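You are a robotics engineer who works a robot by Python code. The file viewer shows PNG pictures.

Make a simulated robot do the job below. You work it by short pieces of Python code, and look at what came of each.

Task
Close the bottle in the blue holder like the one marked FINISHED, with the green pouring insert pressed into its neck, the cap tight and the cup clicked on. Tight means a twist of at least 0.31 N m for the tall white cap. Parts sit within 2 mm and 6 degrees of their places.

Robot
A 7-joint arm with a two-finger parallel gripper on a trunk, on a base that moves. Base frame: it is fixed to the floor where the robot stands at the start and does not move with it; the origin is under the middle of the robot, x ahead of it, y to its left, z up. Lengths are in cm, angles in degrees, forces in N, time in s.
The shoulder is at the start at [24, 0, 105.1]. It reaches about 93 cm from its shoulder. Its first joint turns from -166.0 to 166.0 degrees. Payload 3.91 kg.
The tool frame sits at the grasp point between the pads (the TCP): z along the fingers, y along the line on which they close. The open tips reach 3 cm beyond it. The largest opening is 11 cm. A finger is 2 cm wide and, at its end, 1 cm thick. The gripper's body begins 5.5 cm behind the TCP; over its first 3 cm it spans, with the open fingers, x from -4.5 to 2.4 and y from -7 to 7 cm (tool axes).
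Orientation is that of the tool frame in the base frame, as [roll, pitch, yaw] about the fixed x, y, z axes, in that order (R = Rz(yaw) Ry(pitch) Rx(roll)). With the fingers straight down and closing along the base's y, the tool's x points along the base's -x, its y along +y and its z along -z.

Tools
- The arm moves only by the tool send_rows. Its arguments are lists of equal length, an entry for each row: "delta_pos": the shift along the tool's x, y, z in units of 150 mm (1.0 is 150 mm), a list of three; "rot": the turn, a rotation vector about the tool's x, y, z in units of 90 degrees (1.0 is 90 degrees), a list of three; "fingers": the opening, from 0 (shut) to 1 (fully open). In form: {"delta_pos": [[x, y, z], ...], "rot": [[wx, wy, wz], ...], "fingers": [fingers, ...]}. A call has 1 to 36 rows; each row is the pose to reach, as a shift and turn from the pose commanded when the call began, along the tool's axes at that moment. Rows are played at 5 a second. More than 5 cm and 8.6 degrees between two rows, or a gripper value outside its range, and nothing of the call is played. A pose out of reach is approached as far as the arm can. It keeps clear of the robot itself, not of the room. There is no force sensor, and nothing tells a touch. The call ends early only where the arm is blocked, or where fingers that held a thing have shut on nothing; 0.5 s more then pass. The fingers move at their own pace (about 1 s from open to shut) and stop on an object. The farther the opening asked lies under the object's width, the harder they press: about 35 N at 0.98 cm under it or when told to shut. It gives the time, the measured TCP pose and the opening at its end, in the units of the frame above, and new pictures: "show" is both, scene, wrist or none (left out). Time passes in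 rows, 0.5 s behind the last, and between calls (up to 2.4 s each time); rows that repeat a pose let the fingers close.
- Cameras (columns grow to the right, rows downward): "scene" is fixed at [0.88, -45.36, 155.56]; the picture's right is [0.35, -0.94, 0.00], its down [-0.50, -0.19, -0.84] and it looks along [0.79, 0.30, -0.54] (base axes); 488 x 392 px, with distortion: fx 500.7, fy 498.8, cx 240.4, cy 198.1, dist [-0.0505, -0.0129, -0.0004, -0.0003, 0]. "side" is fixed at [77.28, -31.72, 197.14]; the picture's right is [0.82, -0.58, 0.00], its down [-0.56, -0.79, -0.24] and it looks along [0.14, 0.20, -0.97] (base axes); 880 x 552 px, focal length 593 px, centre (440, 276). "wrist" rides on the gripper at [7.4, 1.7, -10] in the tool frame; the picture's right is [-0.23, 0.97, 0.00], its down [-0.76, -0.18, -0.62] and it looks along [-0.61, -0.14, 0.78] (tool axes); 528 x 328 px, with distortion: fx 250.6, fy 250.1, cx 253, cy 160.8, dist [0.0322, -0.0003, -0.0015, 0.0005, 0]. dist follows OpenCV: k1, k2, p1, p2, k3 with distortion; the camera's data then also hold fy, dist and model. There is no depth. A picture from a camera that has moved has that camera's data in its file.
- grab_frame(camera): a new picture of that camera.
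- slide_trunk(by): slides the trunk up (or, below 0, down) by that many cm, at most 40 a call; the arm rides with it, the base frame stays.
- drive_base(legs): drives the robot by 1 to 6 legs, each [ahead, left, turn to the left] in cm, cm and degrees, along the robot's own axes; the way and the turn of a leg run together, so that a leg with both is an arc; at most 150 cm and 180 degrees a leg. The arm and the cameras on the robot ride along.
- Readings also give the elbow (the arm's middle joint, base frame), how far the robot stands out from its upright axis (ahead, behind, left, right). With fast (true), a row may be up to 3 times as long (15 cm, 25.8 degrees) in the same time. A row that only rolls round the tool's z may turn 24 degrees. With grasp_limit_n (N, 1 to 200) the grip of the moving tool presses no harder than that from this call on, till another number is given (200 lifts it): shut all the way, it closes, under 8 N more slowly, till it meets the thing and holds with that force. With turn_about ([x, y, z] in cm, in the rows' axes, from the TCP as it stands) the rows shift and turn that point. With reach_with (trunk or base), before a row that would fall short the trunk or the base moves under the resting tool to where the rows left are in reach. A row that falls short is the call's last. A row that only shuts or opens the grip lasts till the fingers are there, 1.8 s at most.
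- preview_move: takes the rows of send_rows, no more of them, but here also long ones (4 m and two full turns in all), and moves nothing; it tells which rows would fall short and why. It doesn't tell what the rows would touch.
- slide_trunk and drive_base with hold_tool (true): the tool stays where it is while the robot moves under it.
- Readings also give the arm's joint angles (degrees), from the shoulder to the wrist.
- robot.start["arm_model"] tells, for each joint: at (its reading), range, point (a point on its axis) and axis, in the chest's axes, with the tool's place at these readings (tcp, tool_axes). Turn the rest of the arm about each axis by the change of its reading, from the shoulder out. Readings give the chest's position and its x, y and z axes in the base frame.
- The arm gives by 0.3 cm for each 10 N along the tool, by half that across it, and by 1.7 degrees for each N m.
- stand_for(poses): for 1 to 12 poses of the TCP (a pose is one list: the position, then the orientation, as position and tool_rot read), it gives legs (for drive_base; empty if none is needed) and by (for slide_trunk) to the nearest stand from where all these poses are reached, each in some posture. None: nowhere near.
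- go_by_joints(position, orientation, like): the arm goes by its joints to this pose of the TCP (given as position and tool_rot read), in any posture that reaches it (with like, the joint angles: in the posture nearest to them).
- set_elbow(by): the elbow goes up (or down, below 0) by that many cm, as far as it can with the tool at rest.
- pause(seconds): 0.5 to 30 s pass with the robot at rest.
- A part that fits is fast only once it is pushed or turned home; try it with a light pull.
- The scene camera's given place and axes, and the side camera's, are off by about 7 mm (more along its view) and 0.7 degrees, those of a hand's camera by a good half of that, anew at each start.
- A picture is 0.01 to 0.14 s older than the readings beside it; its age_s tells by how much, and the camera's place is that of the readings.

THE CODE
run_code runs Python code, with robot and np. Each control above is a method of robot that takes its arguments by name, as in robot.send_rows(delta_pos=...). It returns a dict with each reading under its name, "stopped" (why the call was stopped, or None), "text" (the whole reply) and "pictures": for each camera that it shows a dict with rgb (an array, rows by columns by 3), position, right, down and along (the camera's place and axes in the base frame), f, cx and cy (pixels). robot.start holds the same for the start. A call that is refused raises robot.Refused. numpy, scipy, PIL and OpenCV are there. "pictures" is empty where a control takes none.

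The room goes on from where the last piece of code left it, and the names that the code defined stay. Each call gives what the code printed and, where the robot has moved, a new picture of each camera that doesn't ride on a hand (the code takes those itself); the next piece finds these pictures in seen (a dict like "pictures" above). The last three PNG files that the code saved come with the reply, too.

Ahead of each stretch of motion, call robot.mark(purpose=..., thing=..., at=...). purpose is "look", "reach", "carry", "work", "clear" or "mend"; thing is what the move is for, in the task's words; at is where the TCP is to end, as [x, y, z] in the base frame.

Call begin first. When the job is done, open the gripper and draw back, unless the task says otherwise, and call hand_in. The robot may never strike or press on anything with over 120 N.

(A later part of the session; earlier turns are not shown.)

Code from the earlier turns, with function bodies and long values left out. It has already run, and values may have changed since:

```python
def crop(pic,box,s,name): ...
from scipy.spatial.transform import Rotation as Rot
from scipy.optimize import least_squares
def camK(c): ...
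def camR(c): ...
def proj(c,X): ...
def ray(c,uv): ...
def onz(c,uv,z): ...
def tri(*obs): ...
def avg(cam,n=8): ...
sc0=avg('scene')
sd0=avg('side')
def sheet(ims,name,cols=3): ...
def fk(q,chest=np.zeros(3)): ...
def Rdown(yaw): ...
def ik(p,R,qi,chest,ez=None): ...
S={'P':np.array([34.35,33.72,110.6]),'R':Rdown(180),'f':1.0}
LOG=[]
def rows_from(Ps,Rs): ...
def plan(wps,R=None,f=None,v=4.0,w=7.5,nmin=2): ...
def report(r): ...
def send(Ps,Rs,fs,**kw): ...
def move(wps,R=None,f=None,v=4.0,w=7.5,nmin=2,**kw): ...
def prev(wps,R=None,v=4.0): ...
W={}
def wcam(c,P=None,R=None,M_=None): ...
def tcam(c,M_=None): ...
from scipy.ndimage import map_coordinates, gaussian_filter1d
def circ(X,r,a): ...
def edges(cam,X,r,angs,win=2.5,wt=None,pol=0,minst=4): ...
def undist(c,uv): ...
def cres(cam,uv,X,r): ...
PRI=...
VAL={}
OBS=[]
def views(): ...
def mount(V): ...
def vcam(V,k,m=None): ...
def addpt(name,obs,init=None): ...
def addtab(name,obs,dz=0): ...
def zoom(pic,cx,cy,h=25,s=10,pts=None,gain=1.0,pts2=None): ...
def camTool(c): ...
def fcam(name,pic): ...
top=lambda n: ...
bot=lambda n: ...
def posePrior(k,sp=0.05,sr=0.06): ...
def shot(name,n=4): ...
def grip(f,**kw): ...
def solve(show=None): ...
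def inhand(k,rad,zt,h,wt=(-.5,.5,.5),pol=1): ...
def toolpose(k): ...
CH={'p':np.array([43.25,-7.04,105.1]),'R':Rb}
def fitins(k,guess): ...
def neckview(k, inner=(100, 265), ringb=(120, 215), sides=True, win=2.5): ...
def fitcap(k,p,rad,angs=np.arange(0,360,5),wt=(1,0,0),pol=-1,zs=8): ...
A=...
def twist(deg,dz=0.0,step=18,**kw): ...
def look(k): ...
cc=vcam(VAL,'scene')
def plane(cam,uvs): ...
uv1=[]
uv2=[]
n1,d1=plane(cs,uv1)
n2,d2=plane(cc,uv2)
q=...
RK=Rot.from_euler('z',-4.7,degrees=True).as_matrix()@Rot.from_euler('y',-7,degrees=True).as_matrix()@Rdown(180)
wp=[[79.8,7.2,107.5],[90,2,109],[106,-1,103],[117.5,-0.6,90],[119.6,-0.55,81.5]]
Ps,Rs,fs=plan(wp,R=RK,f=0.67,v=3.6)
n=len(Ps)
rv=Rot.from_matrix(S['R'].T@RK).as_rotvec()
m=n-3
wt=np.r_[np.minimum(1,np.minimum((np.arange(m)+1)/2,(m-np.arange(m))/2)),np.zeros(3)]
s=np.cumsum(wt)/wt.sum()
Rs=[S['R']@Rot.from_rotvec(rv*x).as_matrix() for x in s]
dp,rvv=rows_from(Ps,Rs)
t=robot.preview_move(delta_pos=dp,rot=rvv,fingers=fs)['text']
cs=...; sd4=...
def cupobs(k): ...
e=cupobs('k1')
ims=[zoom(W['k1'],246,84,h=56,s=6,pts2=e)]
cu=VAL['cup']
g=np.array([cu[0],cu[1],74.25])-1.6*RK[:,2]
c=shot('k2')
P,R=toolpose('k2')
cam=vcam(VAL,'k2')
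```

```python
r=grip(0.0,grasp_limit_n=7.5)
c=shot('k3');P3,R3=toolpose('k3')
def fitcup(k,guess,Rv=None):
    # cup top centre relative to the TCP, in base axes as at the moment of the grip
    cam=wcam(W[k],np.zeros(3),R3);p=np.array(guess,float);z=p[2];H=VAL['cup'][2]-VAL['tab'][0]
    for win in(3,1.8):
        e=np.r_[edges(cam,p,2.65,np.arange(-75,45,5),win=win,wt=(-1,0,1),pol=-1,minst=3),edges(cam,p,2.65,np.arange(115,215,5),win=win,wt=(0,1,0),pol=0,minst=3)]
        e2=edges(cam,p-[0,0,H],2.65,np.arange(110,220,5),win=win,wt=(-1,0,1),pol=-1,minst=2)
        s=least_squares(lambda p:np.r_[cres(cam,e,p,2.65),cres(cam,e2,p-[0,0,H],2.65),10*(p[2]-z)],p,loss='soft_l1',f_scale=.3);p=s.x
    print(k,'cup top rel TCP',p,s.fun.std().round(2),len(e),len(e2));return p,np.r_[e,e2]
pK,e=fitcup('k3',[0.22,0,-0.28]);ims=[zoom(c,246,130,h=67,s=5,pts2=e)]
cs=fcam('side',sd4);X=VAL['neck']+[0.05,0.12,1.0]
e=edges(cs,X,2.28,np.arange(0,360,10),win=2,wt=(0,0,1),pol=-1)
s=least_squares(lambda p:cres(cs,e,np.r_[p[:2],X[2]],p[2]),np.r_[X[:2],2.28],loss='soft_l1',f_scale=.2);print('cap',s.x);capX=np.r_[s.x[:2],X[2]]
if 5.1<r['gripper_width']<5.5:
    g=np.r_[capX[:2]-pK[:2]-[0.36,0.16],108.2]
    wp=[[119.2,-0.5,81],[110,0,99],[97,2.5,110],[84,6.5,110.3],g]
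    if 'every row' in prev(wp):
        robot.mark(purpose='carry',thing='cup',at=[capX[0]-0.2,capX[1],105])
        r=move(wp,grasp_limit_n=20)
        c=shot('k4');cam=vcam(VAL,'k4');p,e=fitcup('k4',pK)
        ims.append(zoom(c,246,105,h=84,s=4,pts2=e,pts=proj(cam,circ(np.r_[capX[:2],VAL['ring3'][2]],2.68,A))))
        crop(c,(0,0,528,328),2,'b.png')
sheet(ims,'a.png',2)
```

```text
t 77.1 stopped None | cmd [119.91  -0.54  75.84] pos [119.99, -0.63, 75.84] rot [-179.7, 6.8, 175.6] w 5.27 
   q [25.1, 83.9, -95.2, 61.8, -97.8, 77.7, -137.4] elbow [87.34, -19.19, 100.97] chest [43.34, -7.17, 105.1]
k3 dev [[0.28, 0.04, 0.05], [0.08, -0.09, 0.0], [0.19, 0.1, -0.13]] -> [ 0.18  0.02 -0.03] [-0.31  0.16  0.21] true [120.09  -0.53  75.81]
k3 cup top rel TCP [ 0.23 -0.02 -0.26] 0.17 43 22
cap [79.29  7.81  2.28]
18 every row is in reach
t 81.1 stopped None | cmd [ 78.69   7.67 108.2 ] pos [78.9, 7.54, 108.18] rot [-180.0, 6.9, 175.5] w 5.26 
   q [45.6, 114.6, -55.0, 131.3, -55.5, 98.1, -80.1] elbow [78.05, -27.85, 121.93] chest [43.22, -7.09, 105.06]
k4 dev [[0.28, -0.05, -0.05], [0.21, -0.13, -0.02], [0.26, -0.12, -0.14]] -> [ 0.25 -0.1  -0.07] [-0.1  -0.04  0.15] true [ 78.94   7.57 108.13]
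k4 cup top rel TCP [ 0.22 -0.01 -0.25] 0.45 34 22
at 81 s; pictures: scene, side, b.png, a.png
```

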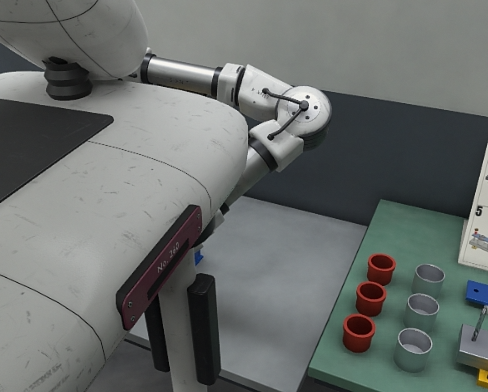

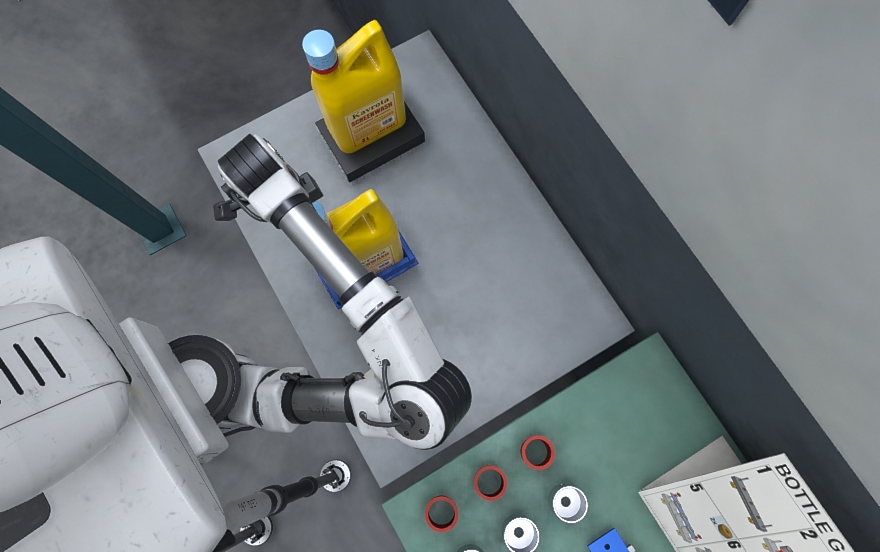

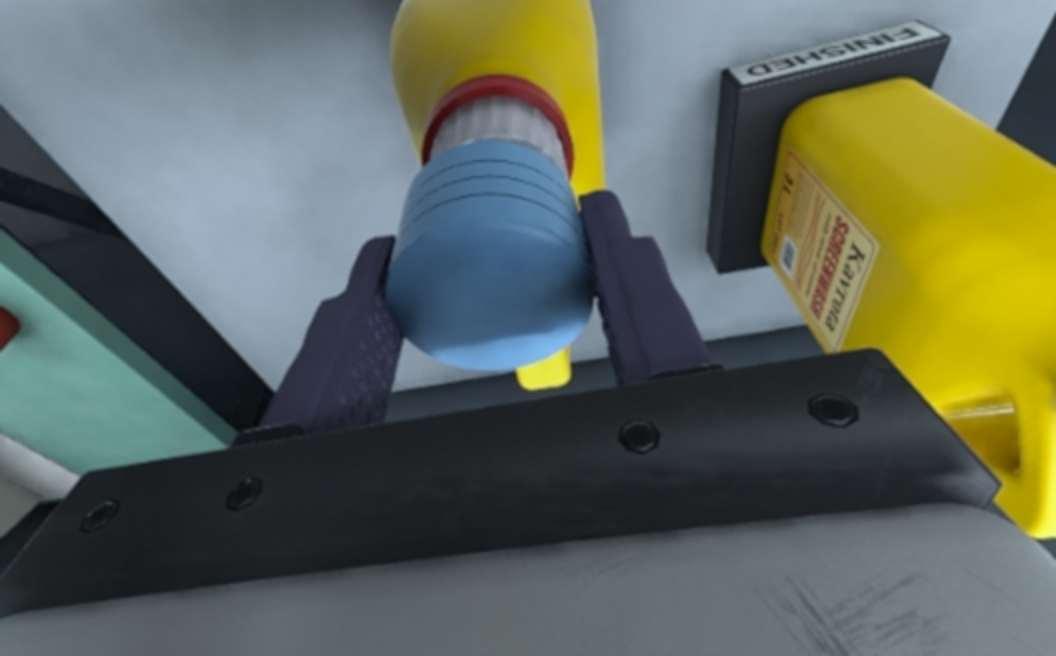

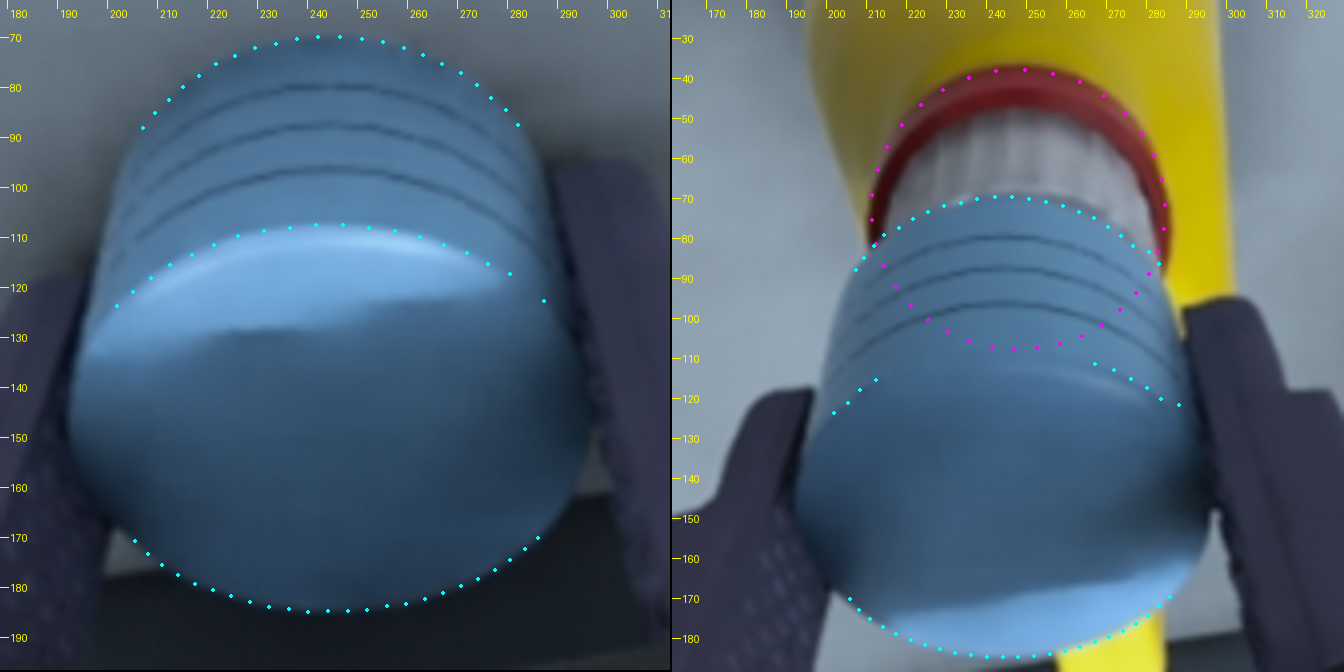

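```python
sh=np.r_[capX[:2]-VAL['neck'][:2],0];VAL['neck']=VAL['neck']+sh;VAL['ring3']=VAL['ring3']+sh
HK=VAL['cup'][2]-VAL['tab'][0];hK=R3.T@(pK-[0,0,HK])
P,R,e=neckview('k4',inner=None,ringb=(115,215),sides=np.r_[np.arange(75,100,3),np.arange(-125,-90,3)])
off=capX-(P+R@hK);print('offset',off)
r=move([S['P']+[off[0],off[1],off[2]+0.3]],v=0.6)
c=shot('k5');P,R,e=neckview('k5',inner=None,ringb=(115,215),sides=np.r_[np.arange(85,105,3),np.arange(-130,-105,3)])
off=capX-(P+R@hK);print('offset',off)
zoom(c,246,90,h=62,s=7,pts2=e,gain=1.3).save('a.png')
```

```text
k4 seen dev [ 0.33 -0.14 -0.06] tool [ 79.02   7.53 108.14] neck in tool [0.49 0.31 5.96] rms 0.11 [25, 17]
offset [ 0.02  0.28 -1.18]
t 81.9 stopped None | cmd [ 78.71   7.95 107.32] pos [79.01, 7.95, 107.16] rot [179.9, 6.8, 175.5] w 5.26 
   q [44.9, 114.4, -56.3, 132.0, -56.5, 97.0, -79.5] elbow [78.18, -27.6, 121.72] chest [43.22, -7.08, 105.06]
k5 dev [[0.4, -0.08, 0.02], [0.3, -0.0, -0.16], [0.26, 0.03, -0.12]] -> [ 0.32 -0.02 -0.09] [ 0.   -0.02  0.2 ] true [ 79.03   7.94 107.23]
k5 seen dev [ 0.32 -0.05 -0.08] tool [ 79.03   7.9  107.25] neck in tool [ 0.36 -0.07  5.08] rms 0.13 [25, 16]
offset [ 0.01 -0.09 -0.29]
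at 82 s; pictures: scene, side, a.png
```

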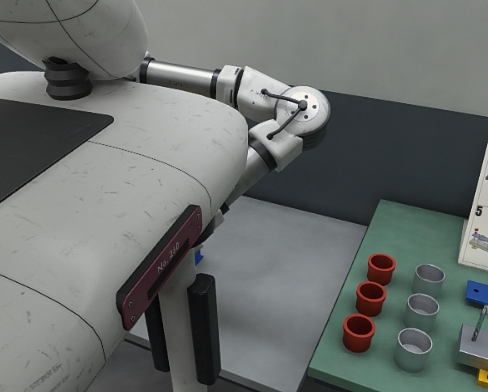

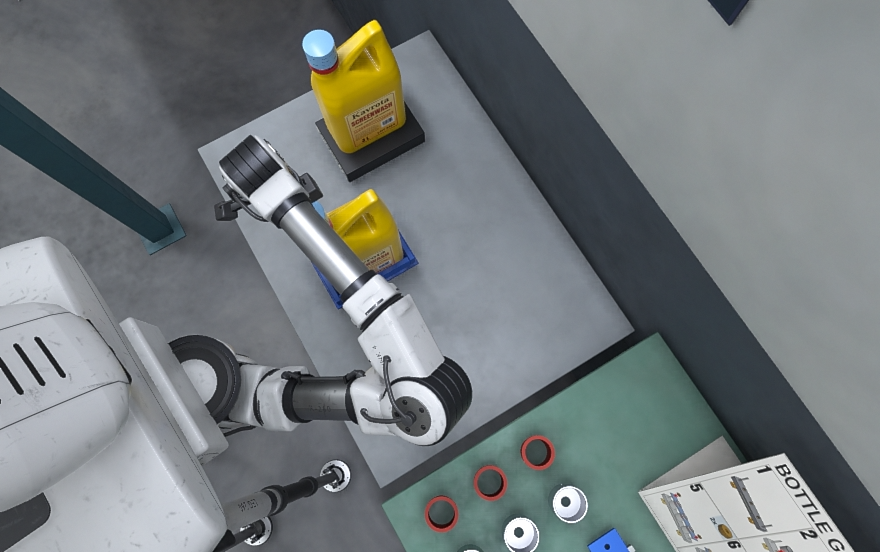

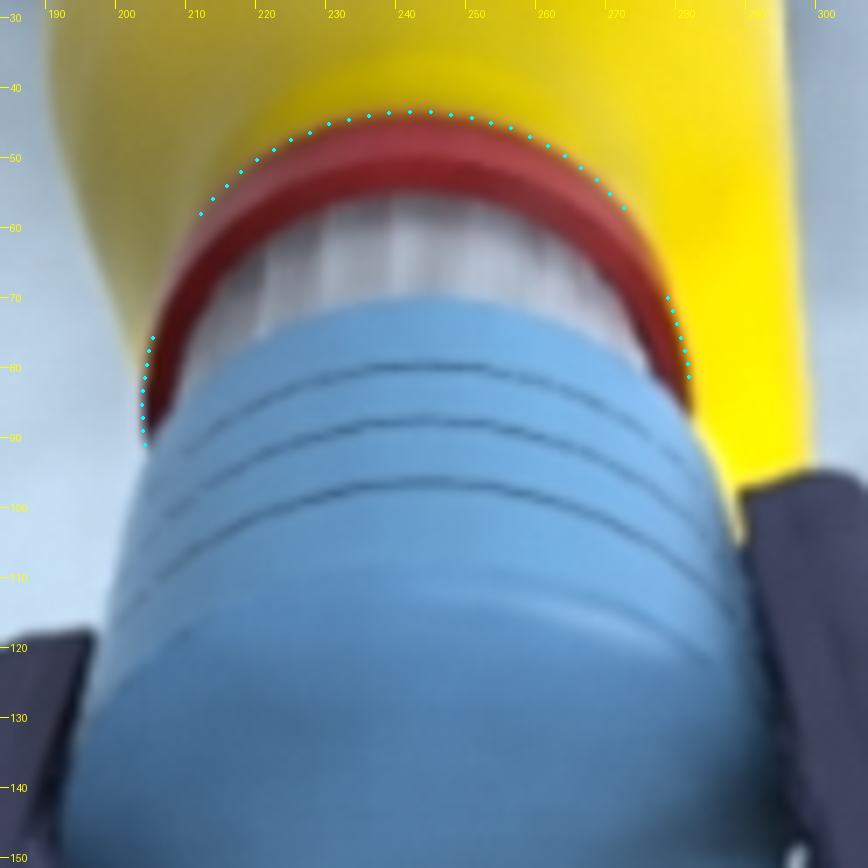

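```python
robot.mark(purpose='work',thing='cup',at=[79.05,7.8,105.1])
a=S['P']+[0.01,-0.1,-0.2]
r=move([a,[a[0],a[1],104.85]],v=0.5,grasp_limit_n=28)
c=shot('k6');P,R,e=neckview('k6',inner=None,ringb=(115,215),sides=None);p,e2=fitcup('k6',pK)
print('cup top',P+p,'over ring bottom',(P+p)[2]-VAL['ring3'][2])
zoom(c,246,115,h=75,s=6,pts2=np.r_[e,e2],gain=1.3).save('a.png')
```

```text
t 83.6 stopped None | cmd [ 78.72   7.85 104.85] pos [79.03, 7.87, 105.02] rot [-179.9, 6.8, 175.5] w 5.23 
   q [44.9, 113.3, -58.8, 134.3, -58.7, 95.3, -78.7] elbow [78.31, -28.07, 121.14] chest [43.22, -7.09, 105.07]
k6 dev [[0.36, -0.07, 0.37], [0.31, 0.02, 0.17], [0.25, 0.03, 0.25]] -> [ 0.31 -0.01  0.26] [-0.23  0.06  0.19] true [ 79.03   7.85 105.11]
k6 seen dev [ 0.31 -0.03  0.27] tool [ 79.03   7.82 105.12] neck in tool [0.11 0.02 2.97] rms 0.07 [25]
k6 cup top rel TCP [ 0.19 -0.   -0.22] 0.43 34 22
cup top [ 79.22   7.82 104.9 ] over ring bottom 5.099865254678576
at 84 s; pictures: scene, side, a.png
```

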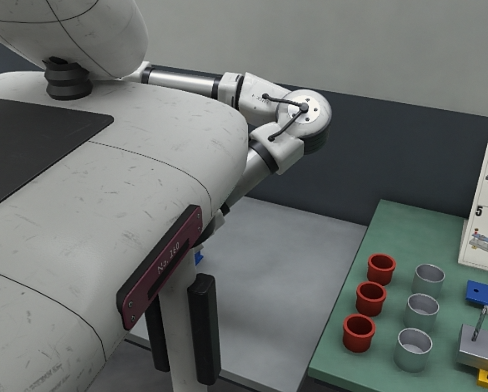

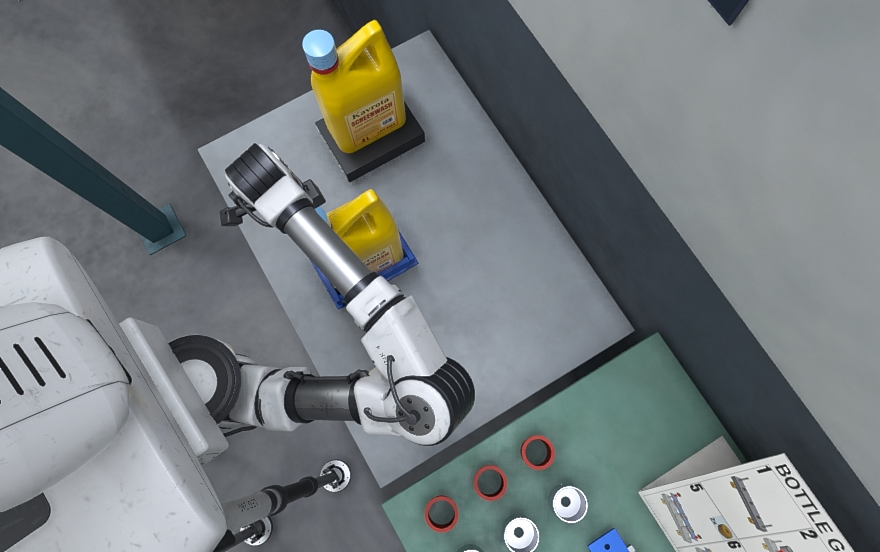

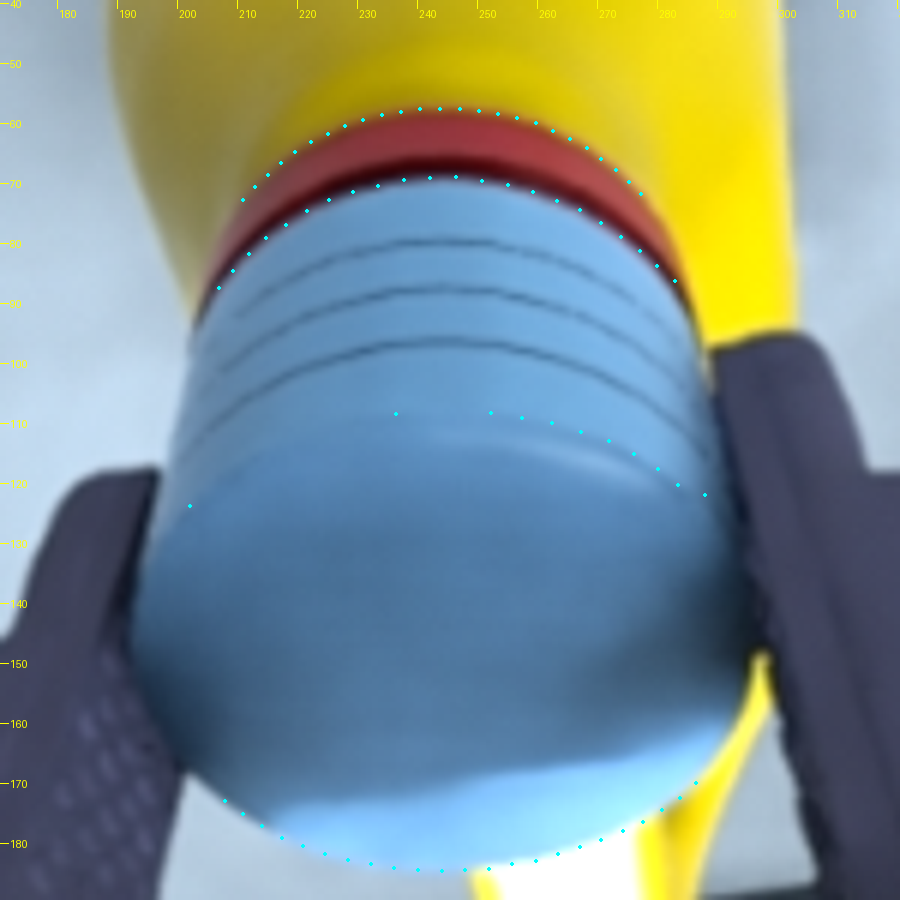

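```python
a=S['P'].copy()
r=move([[a[0]+0.06,a[1],103.85]],v=0.35)
c=shot('k7');P,R,e=neckview('k7',inner=None,ringb=(115,215),sides=None);p,e2=fitcup('k7',pK)
print('cup top',P+p,'over ring bottom',(P+p)[2]-VAL['ring3'][2])
r=move([[a[0],a[1],P[2]+0.45]],v=0.6)
c=shot('k8');P,R,e=neckview('k8',inner=None,ringb=(115,215),sides=None);p,e2=fitcup('k8',pK)
print('cup top',P+p,'over ring bottom',(P+p)[2]-VAL['ring3'][2])
sheet([zoom(W[k],246,115,h=75,s=3,gain=1.3) for k in('k6','k7','k8')]+[zoom(W[k],246,72,h=25,s=9,gain=1.3) for k in('k6','k7','k8')],'a.png')
```

```text
t 84.7 stopped None | cmd [ 78.78   7.85 103.85] pos [79.12, 7.79, 105.02] rot [179.9, 7.3, 175.5] w 5.23 
   q [44.9, 113.1, -59.0, 134.5, -59.3, 95.1, -78.6] elbow [78.46, -27.76, 121.11] chest [43.11, -7.14, 105.1]
k7 dev [[0.22, 0.02, 1.38], [0.34, -0.06, 1.17], [0.32, 0.06, 1.08]] -> [0.3  0.   1.21] [ 0.   -0.38  0.23] true [ 79.08   7.86 105.06]
k7 seen dev [ 0.27 -0.05  1.21] tool [ 79.05   7.81 105.06] neck in tool [0.14 0.02 2.91] rms 0.08 [25]
k7 cup top rel TCP [ 0.18 -0.02 -0.19] 0.52 37 22
cup top [ 79.23   7.79 104.86] over ring bottom 5.069244182911547
t 85.9 stopped None | cmd [ 78.72   7.85 105.51] pos [79.01, 7.73, 105.47] rot [179.9, 6.8, 175.5] w 5.23 
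   q [45.0, 113.2, -58.2, 133.9, -58.4, 95.7, -78.9] elbow [78.39, -27.89, 120.88] chest [43.16, -7.0, 105.0]
k8 dev [[0.4, -0.08, 0.11], [0.29, -0.12, -0.04], [0.31, -0.0, -0.0]] -> [ 0.33 -0.07  0.02] [0.03 0.02 0.24] true [ 79.05   7.79 105.53]
k8 seen dev [ 0.32 -0.02  0.02] tool [ 79.04   7.83 105.53] neck in tool [ 0.16 -0.    3.38] rms 0.08 [25]
k8 cup top rel TCP [ 0.16 -0.01 -0.17] 0.64 36 22
cup top [ 79.2    7.82 105.36] over ring bottom 5.56619366488448
at 86 s; pictures: scene, side, a.png
```

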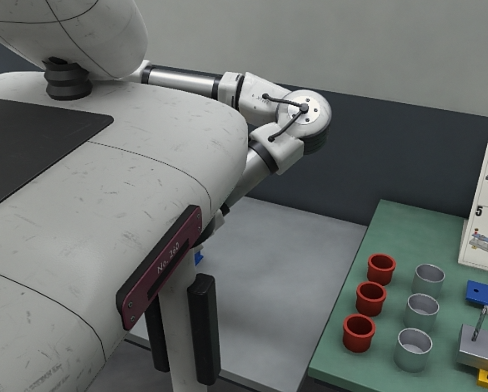

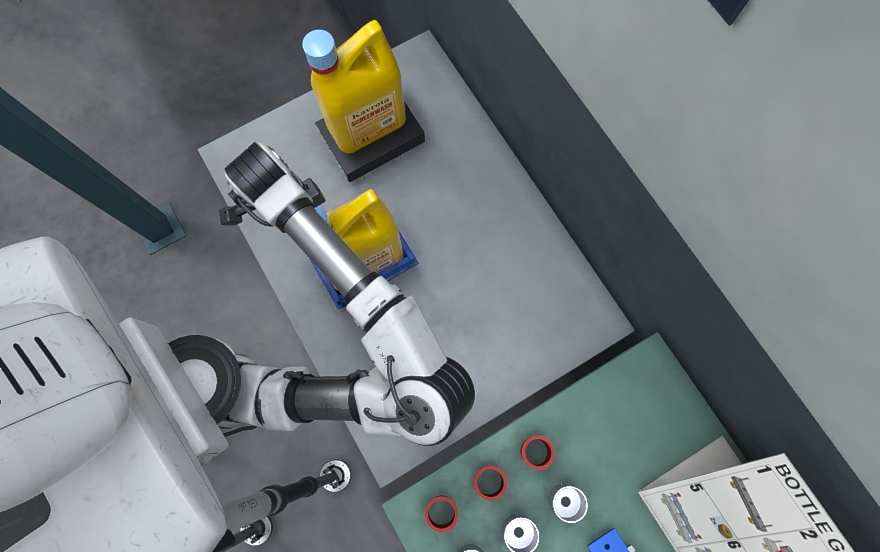

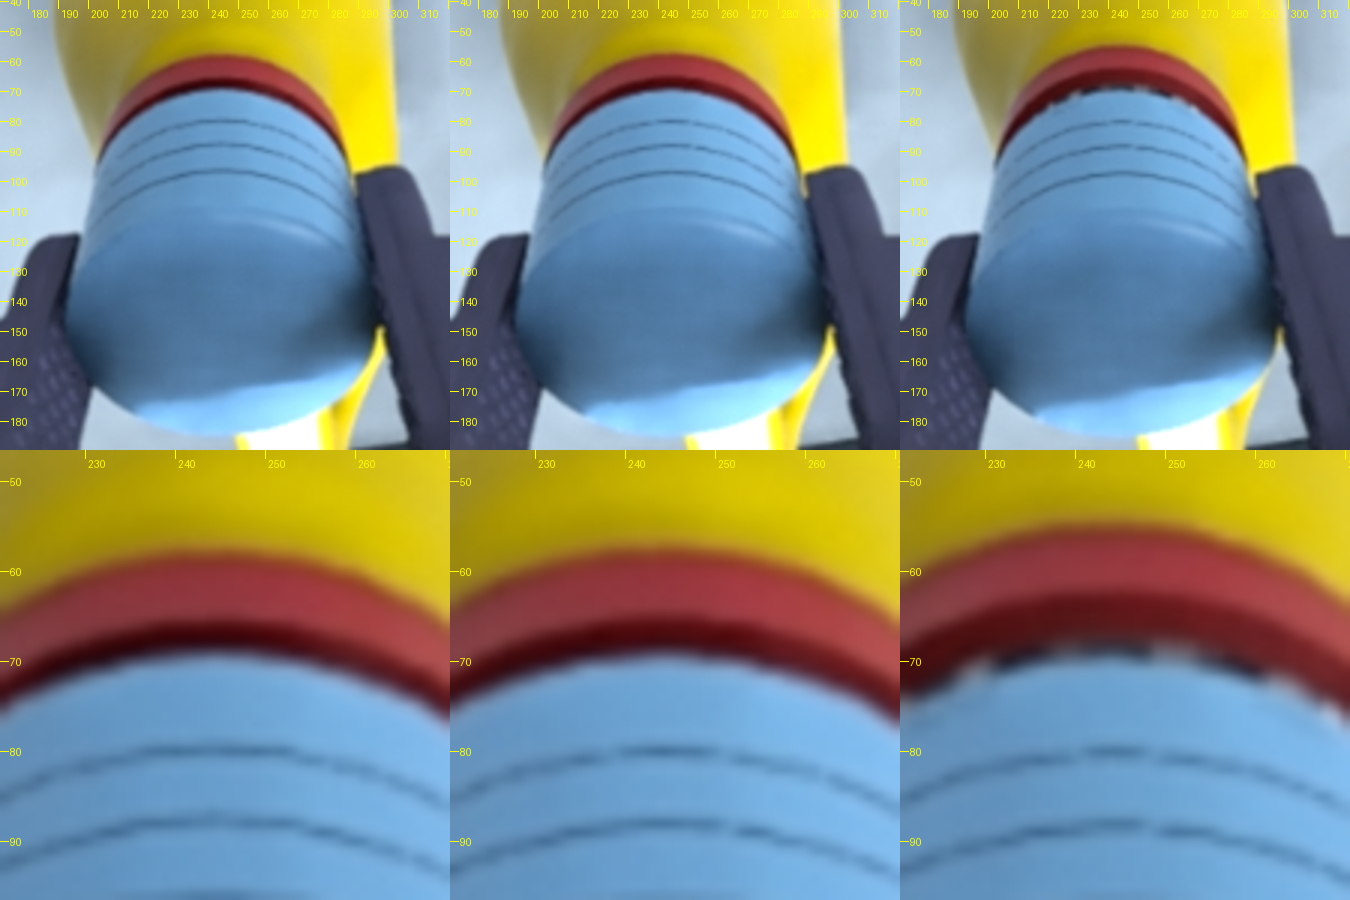

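```python
ft=VAL['fin_top'].copy();ims=[];L=[]
for k,near in(('side',np.arange(195,320,6)),('scene',np.arange(160,280,6))):
    cam=vcam(VAL,k)
    e1=edges(cam,ft,2.65,np.arange(0,360,8),win=1.5,wt=(0,1,0),pol=-1)
    e2=edges(cam,ft-[0,0,5.1],2.68,near,win=1.5,wt=(0,1,0),pol=1)
    L+=[(cam,e1,0),(cam,e2,1)];ims.append(zoom(cam,*proj(cam,ft-[0,0,2.5])[0],h=26,s=9,pts2=np.r_[e1,e2]))
s=least_squares(lambda p:np.concatenate([cres(c_,e_,p[:3]-[0,0,p[3]*i],2.68 if i else p[4]) for c_,e_,i in L]),np.r_[ft,5.1,2.65],loss='soft_l1',f_scale=.2);print(s.x)
for j in(0,2):
    s2=least_squares(lambda p:np.concatenate([cres(c_,e_,np.r_[p[:2],s.x[2]-p[2]*i],2.68 if i else p[3]) for c_,e_,i in L[j:j+2]]),np.r_[ft[:2],5.1,2.65],loss='soft_l1',f_scale=.2);print(s2.x)
cam=vcam(VAL,'n5');X=s.x[:3];an=np.arange(170,260,8)
ims.append(zoom(cam,505,210,h=26,s=9,pts=proj(cam,np.r_[circ(X-[0,0,s.x[3]],2.68,an),circ(X-[0,0,s.x[3]-.94],2.68,an)]),pts2=proj(cam,circ(X-[0,0,HK],2.64,an))))
sheet(ims,'a.png')
```

```text
[ 97.17  32.31 108.76   5.12   2.68]
[97.17 32.31  5.11  2.68]
[97.18 32.33  5.13  2.69]
at 86 s; pictures: a.png
```

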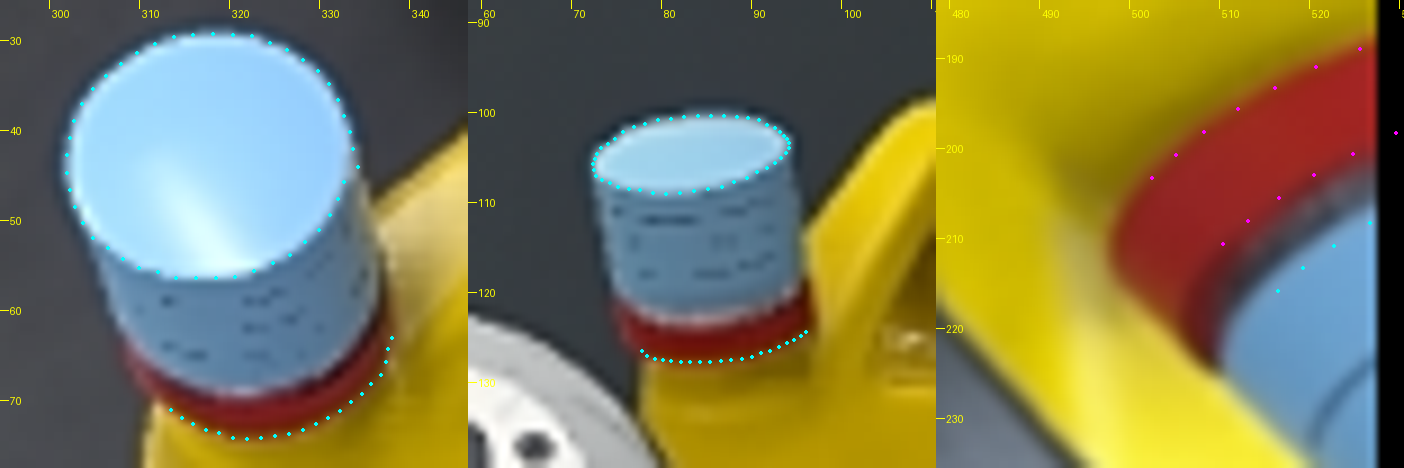

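```python
robot.mark(purpose='work',thing='cup',at=[79.05,7.8,105.1])
r=move([[a[0],a[1],107.6]],v=1.0)
c=shot('k9');P,R,e=neckview('k9',inner=None,ringb=(115,215),sides=np.r_[np.arange(85,105,3),np.arange(-130,-105,3)])
off=np.array([79.035,7.82])-P[:2];print('off',off)
if np.abs(off).max()<0.15:
    r=move([[a[0]+off[0]*.6,a[1]+off[1]*.6,107.0],[a[0],a[1],105.1],[a[0]+0.07,a[1],103.55]],v=0.4,grasp_limit_n=34)
    c=shot('k10');P,R,e=neckview('k10',inner=None,ringb=(115,215),sides=None);p,e2=fitcup('k10',pK)
    print('cup top',P+p,'over ring bottom',(P+p)[2]-VAL['ring3'][2])
    sheet([zoom(W[k],246,115,h=75,s=3,gain=1.3) for k in('k7','k9','k10')]+[zoom(W[k],246,72,h=25,s=9,gain=1.3) for k in('k7','k9','k10')],'a.png')
```

```text
t 87.1 stopped None | cmd [ 78.72   7.85 107.6 ] pos [78.94, 7.78, 107.49] rot [179.9, 6.8, 175.5] w 5.23 
   q [45.3, 114.7, -55.9, 131.6, -56.0, 97.1, -80.0] elbow [77.84, -27.65, 122.07] chest [43.18, -7.01, 104.97]
k9 dev [[0.4, -0.01, 0.05], [0.22, -0.07, -0.11], [0.29, 0.03, -0.04]] -> [ 0.31 -0.02 -0.04] [0.03 0.02 0.22] true [ 79.02   7.83 107.56]
k9 seen dev [ 0.35 -0.   -0.02] tool [ 79.06   7.85 107.58] neck in tool [ 0.44 -0.02  5.4 ] rms 0.13 [25, 16]
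off [-0.03 -0.03]
t 89.9 stopped None | cmd [ 78.79   7.85 103.55] pos [78.97, 7.78, 104.98] rot [179.9, 7.5, 175.5] w 5.23 
   q [45.1, 113.3, -59.2, 134.6, -59.5, 94.7, -78.8] elbow [78.22, -27.85, 121.04] chest [43.06, -7.23, 105.15]
k10 dev [[0.19, 0.04, 1.51], [0.18, -0.07, 1.43], [0.4, 0.07, 1.28]] -> [0.26 0.01 1.41] [ 0.   -0.55  0.21] true [ 79.05   7.86 104.96]
k10 seen dev [ 0.27 -0.05  1.41] tool [ 79.06   7.81 104.96] neck in tool [0.14 0.02 2.81] rms 0.06 [25]
k10 cup top rel TCP [ 0.18 -0.02 -0.11] 0.67 37 22
cup top [ 79.24   7.78 104.85] over ring bottom 5.053223931597202
at 90 s; pictures: scene, side, a.png
```

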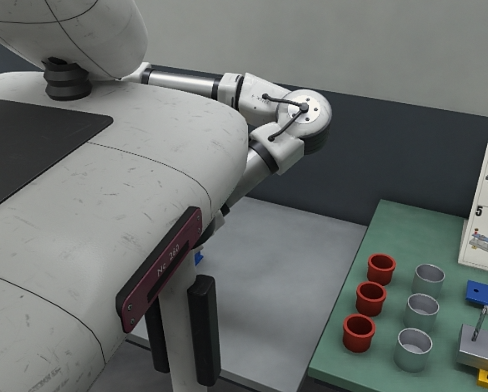

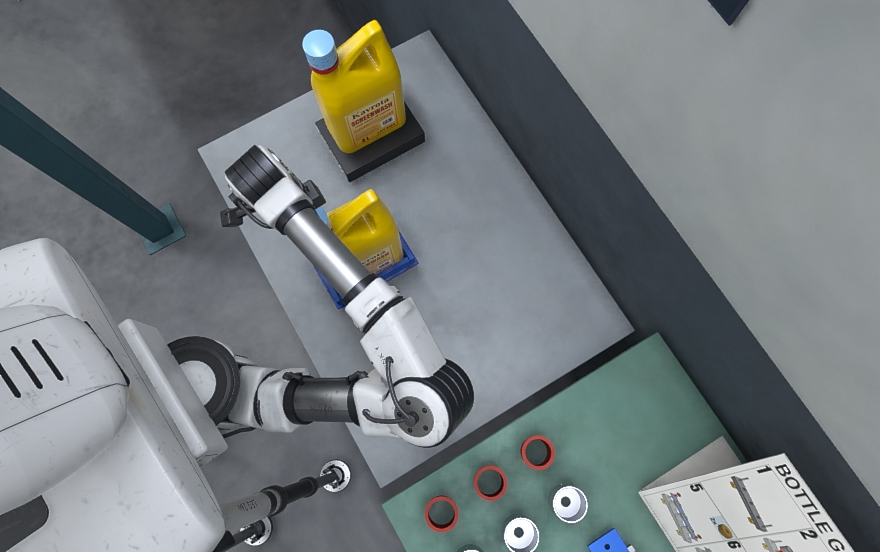

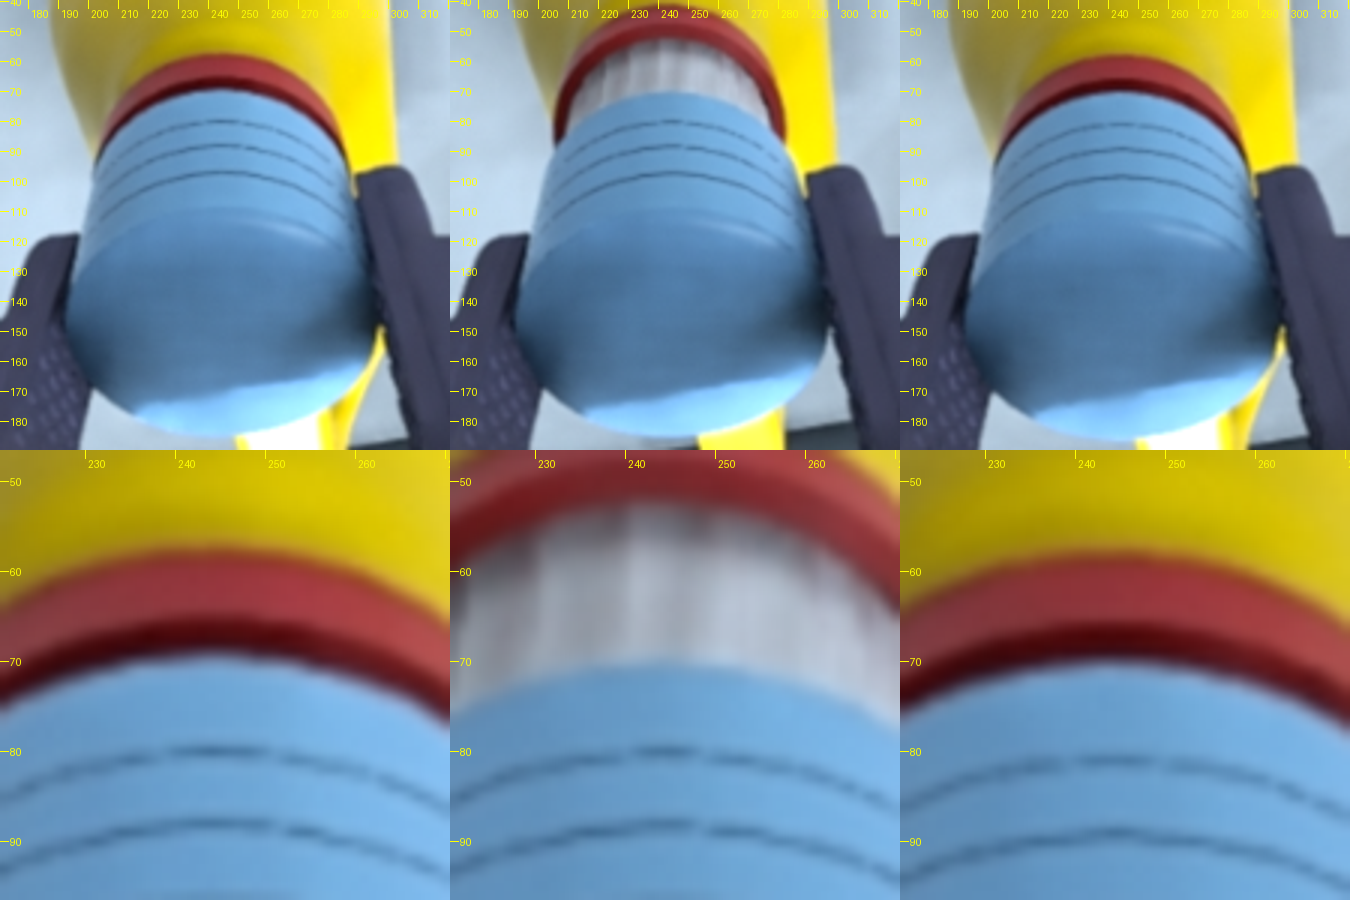

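```python
r=move([[a[0],a[1],104.7]],v=0.6)
r=send([S['P']],[S['R']],[0.0],grasp_limit_n=1.5)
c=shot('k11')
def marks(k):
    g=W[k]['rgb'][:,240:249].mean(1);out=[]
    for ch,lo,hi,sg in((1,50,63,-1),(2,64,76,1)):
        d=sg*gaussian_filter1d(g[:,ch],0.8,order=1);j=lo+d[lo:hi].argmax();out.append(j+0.5*(d[j-1]-d[j+1])/(d[j-1]-2*d[j]+d[j+1]))
    print(k,'ring foot, cup foot rows',np.array(out),'gap',round(out[1]-out[0],2))
for k in('k6','k7','k8','k10','k11'): marks(k)
```

```text
t 90.6 stopped None | cmd [ 78.72   7.85 104.7 ] pos [78.98, 7.78, 104.98] rot [180.0, 7.4, 175.6] w 5.22 
   q [45.2, 113.4, -58.8, 134.6, -59.1, 94.9, -78.8] elbow [78.17, -28.09, 120.86] chest [43.16, -7.08, 105.06]
t 91.5 stopped None | cmd [ 78.72   7.85 104.7 ] pos [78.95, 7.79, 104.71] rot [179.8, 6.7, 175.6] w 5.31 
   q [45.2, 113.0, -59.2, 134.6, -58.9, 94.8, -78.9] elbow [78.3, -27.79, 120.75] chest [43.18, -7.07, 105.1]
k11 dev [[0.34, -0.08, 0.13], [0.23, -0.06, 0.01], [0.28, -0.04, 0.07]] -> [ 0.28 -0.06  0.07] [0.11 0.27 0.3 ] true [ 79.     7.79 104.77]
k6 ring foot, cup foot rows [57.68 69.22] gap 11.53
k7 ring foot, cup foot rows [57.27 69.42] gap 12.15
k8 ring foot, cup foot rows [54.65 69.72] gap 15.07
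k10 ring foot, cup foot rows [57.73 70.13] gap 12.4
k11 ring foot, cup foot rows [59.88 72.6 ] gap 12.72
at 91 s; pictures: scene, side
```

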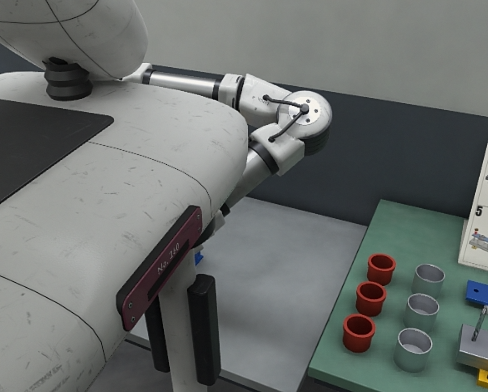

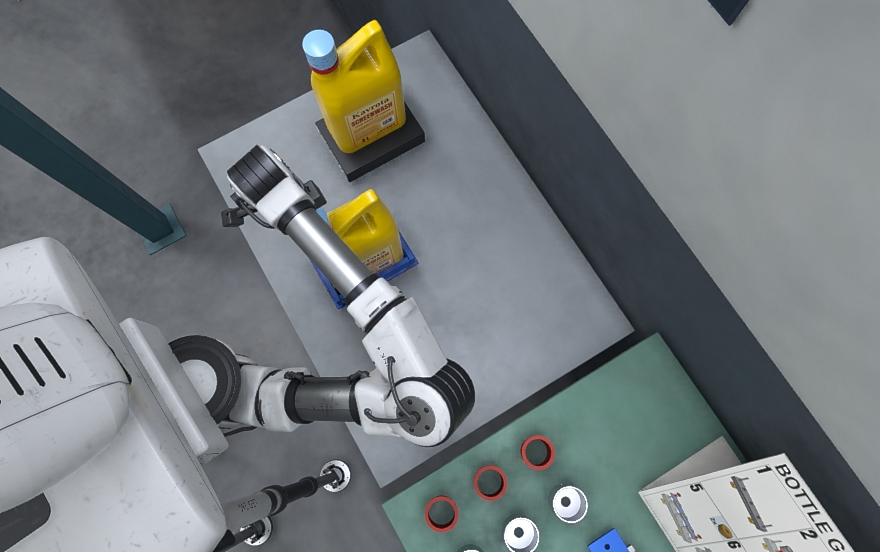

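```python
r=move([[a[0],a[1],105.4]],v=0.25)
c=shot('k12');marks('k11');marks('k12')
sheet([zoom(W[k],246,115,h=75,s=3,gain=1.3) for k in('k8','k11','k12')]+[zoom(W[k],246,72,h=25,s=9,gain=1.3) for k in('k8','k11','k12')],'a.png')
```

```text
t 92.5 stopped None | cmd [ 78.72   7.85 105.4 ] pos [78.83, 7.82, 105.45] rot [-180.0, 6.6, 175.5] w 5.28 
   q [45.1, 113.3, -58.4, 133.9, -58.2, 95.3, -79.0] elbow [78.23, -27.69, 121.19] chest [43.22, -7.02, 105.09]
k12 dev [[0.33, 0.11, 0.12], [0.11, -0.03, 0.05], [0.27, 0.05, 0.02]] -> [0.24 0.04 0.06] [0.11 0.34 0.22] true [ 78.96   7.9  105.46]
k11 ring foot, cup foot rows [59.88 72.6 ] gap 12.72
k12 ring foot, cup foot rows [56.7  69.91] gap 13.22
at 93 s; pictures: scene, side, a.png
```

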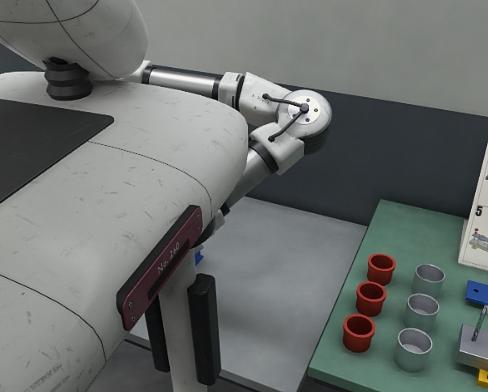

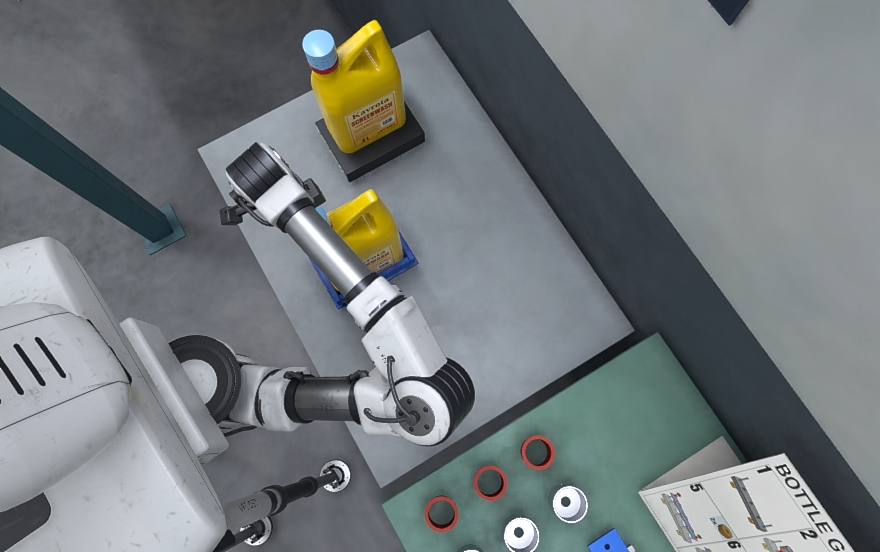

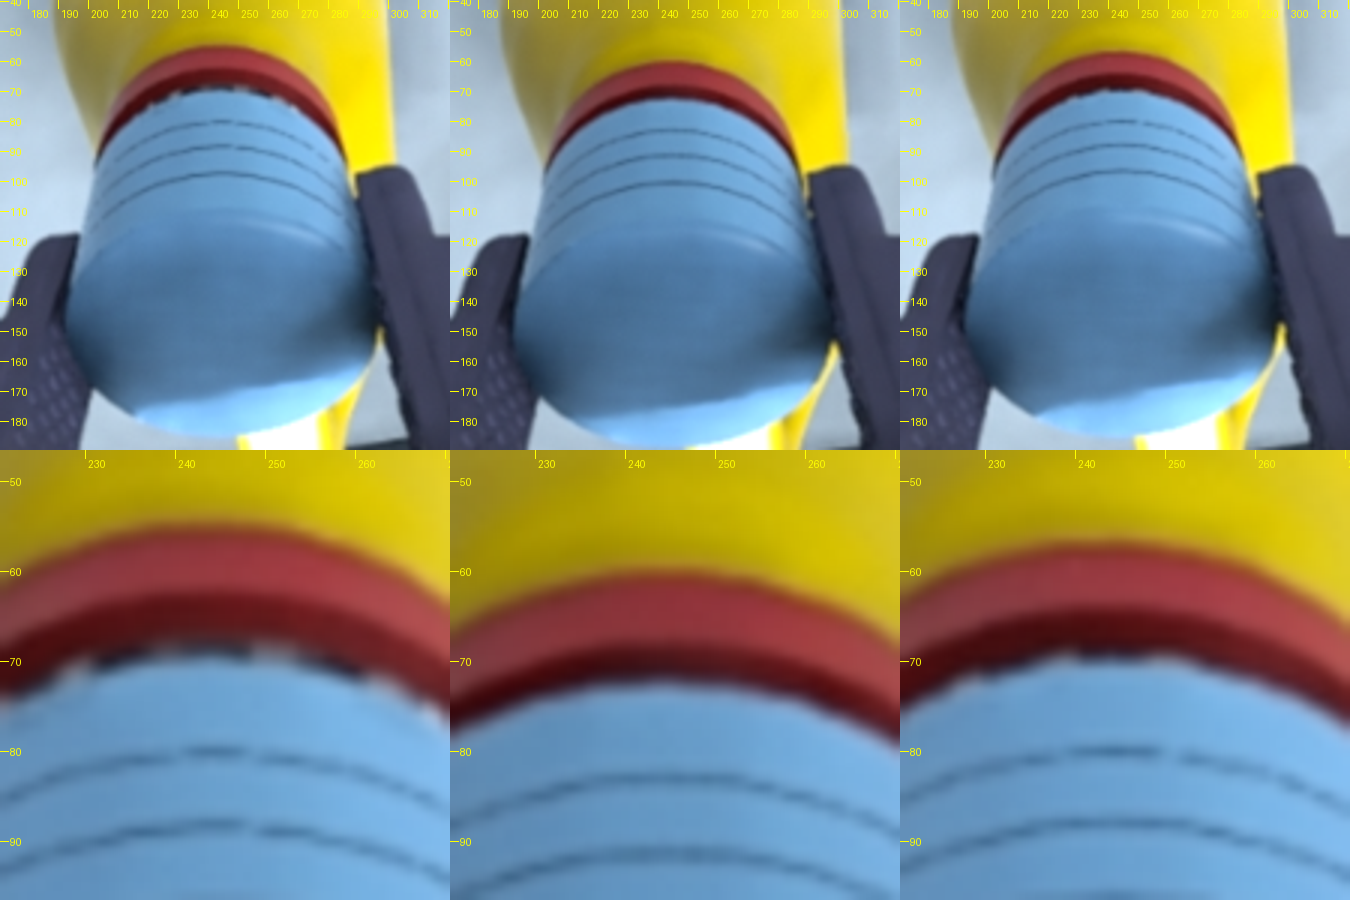

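```python
r=move([[a[0],a[1],105.85]],v=0.25)
c=shot('k13');marks('k11');marks('k12');marks('k13')
sheet([zoom(W[k],246,115,h=75,s=3,gain=1.3) for k in('k11','k12','k13')]+[zoom(W[k],246,72,h=25,s=9,gain=1.3) for k in('k11','k12','k13')],'a.png')
```

```text
t 93.2 stopped None | cmd [ 78.72   7.85 105.85] pos [78.79, 7.76, 105.91] rot [179.9, 6.6, 175.5] w 5.28 
   q [45.2, 113.5, -57.7, 133.5, -57.6, 95.8, -79.1] elbow [77.99, -27.82, 120.83] chest [43.24, -7.02, 105.08]
k13 dev [[0.32, -0.03, 0.16], [0.07, -0.09, 0.06], [0.2, -0.01, 0.05]] -> [ 0.2  -0.04  0.09] [0.15 0.31 0.21] true [ 78.92   7.81 105.94]
k11 ring foot, cup foot rows [59.88 72.6 ] gap 12.72
k12 ring foot, cup foot rows [56.7  69.91] gap 13.22
k13 ring foot, cup foot rows [53.6  70.11] gap 16.51
at 93 s; pictures: scene, side, a.png
```

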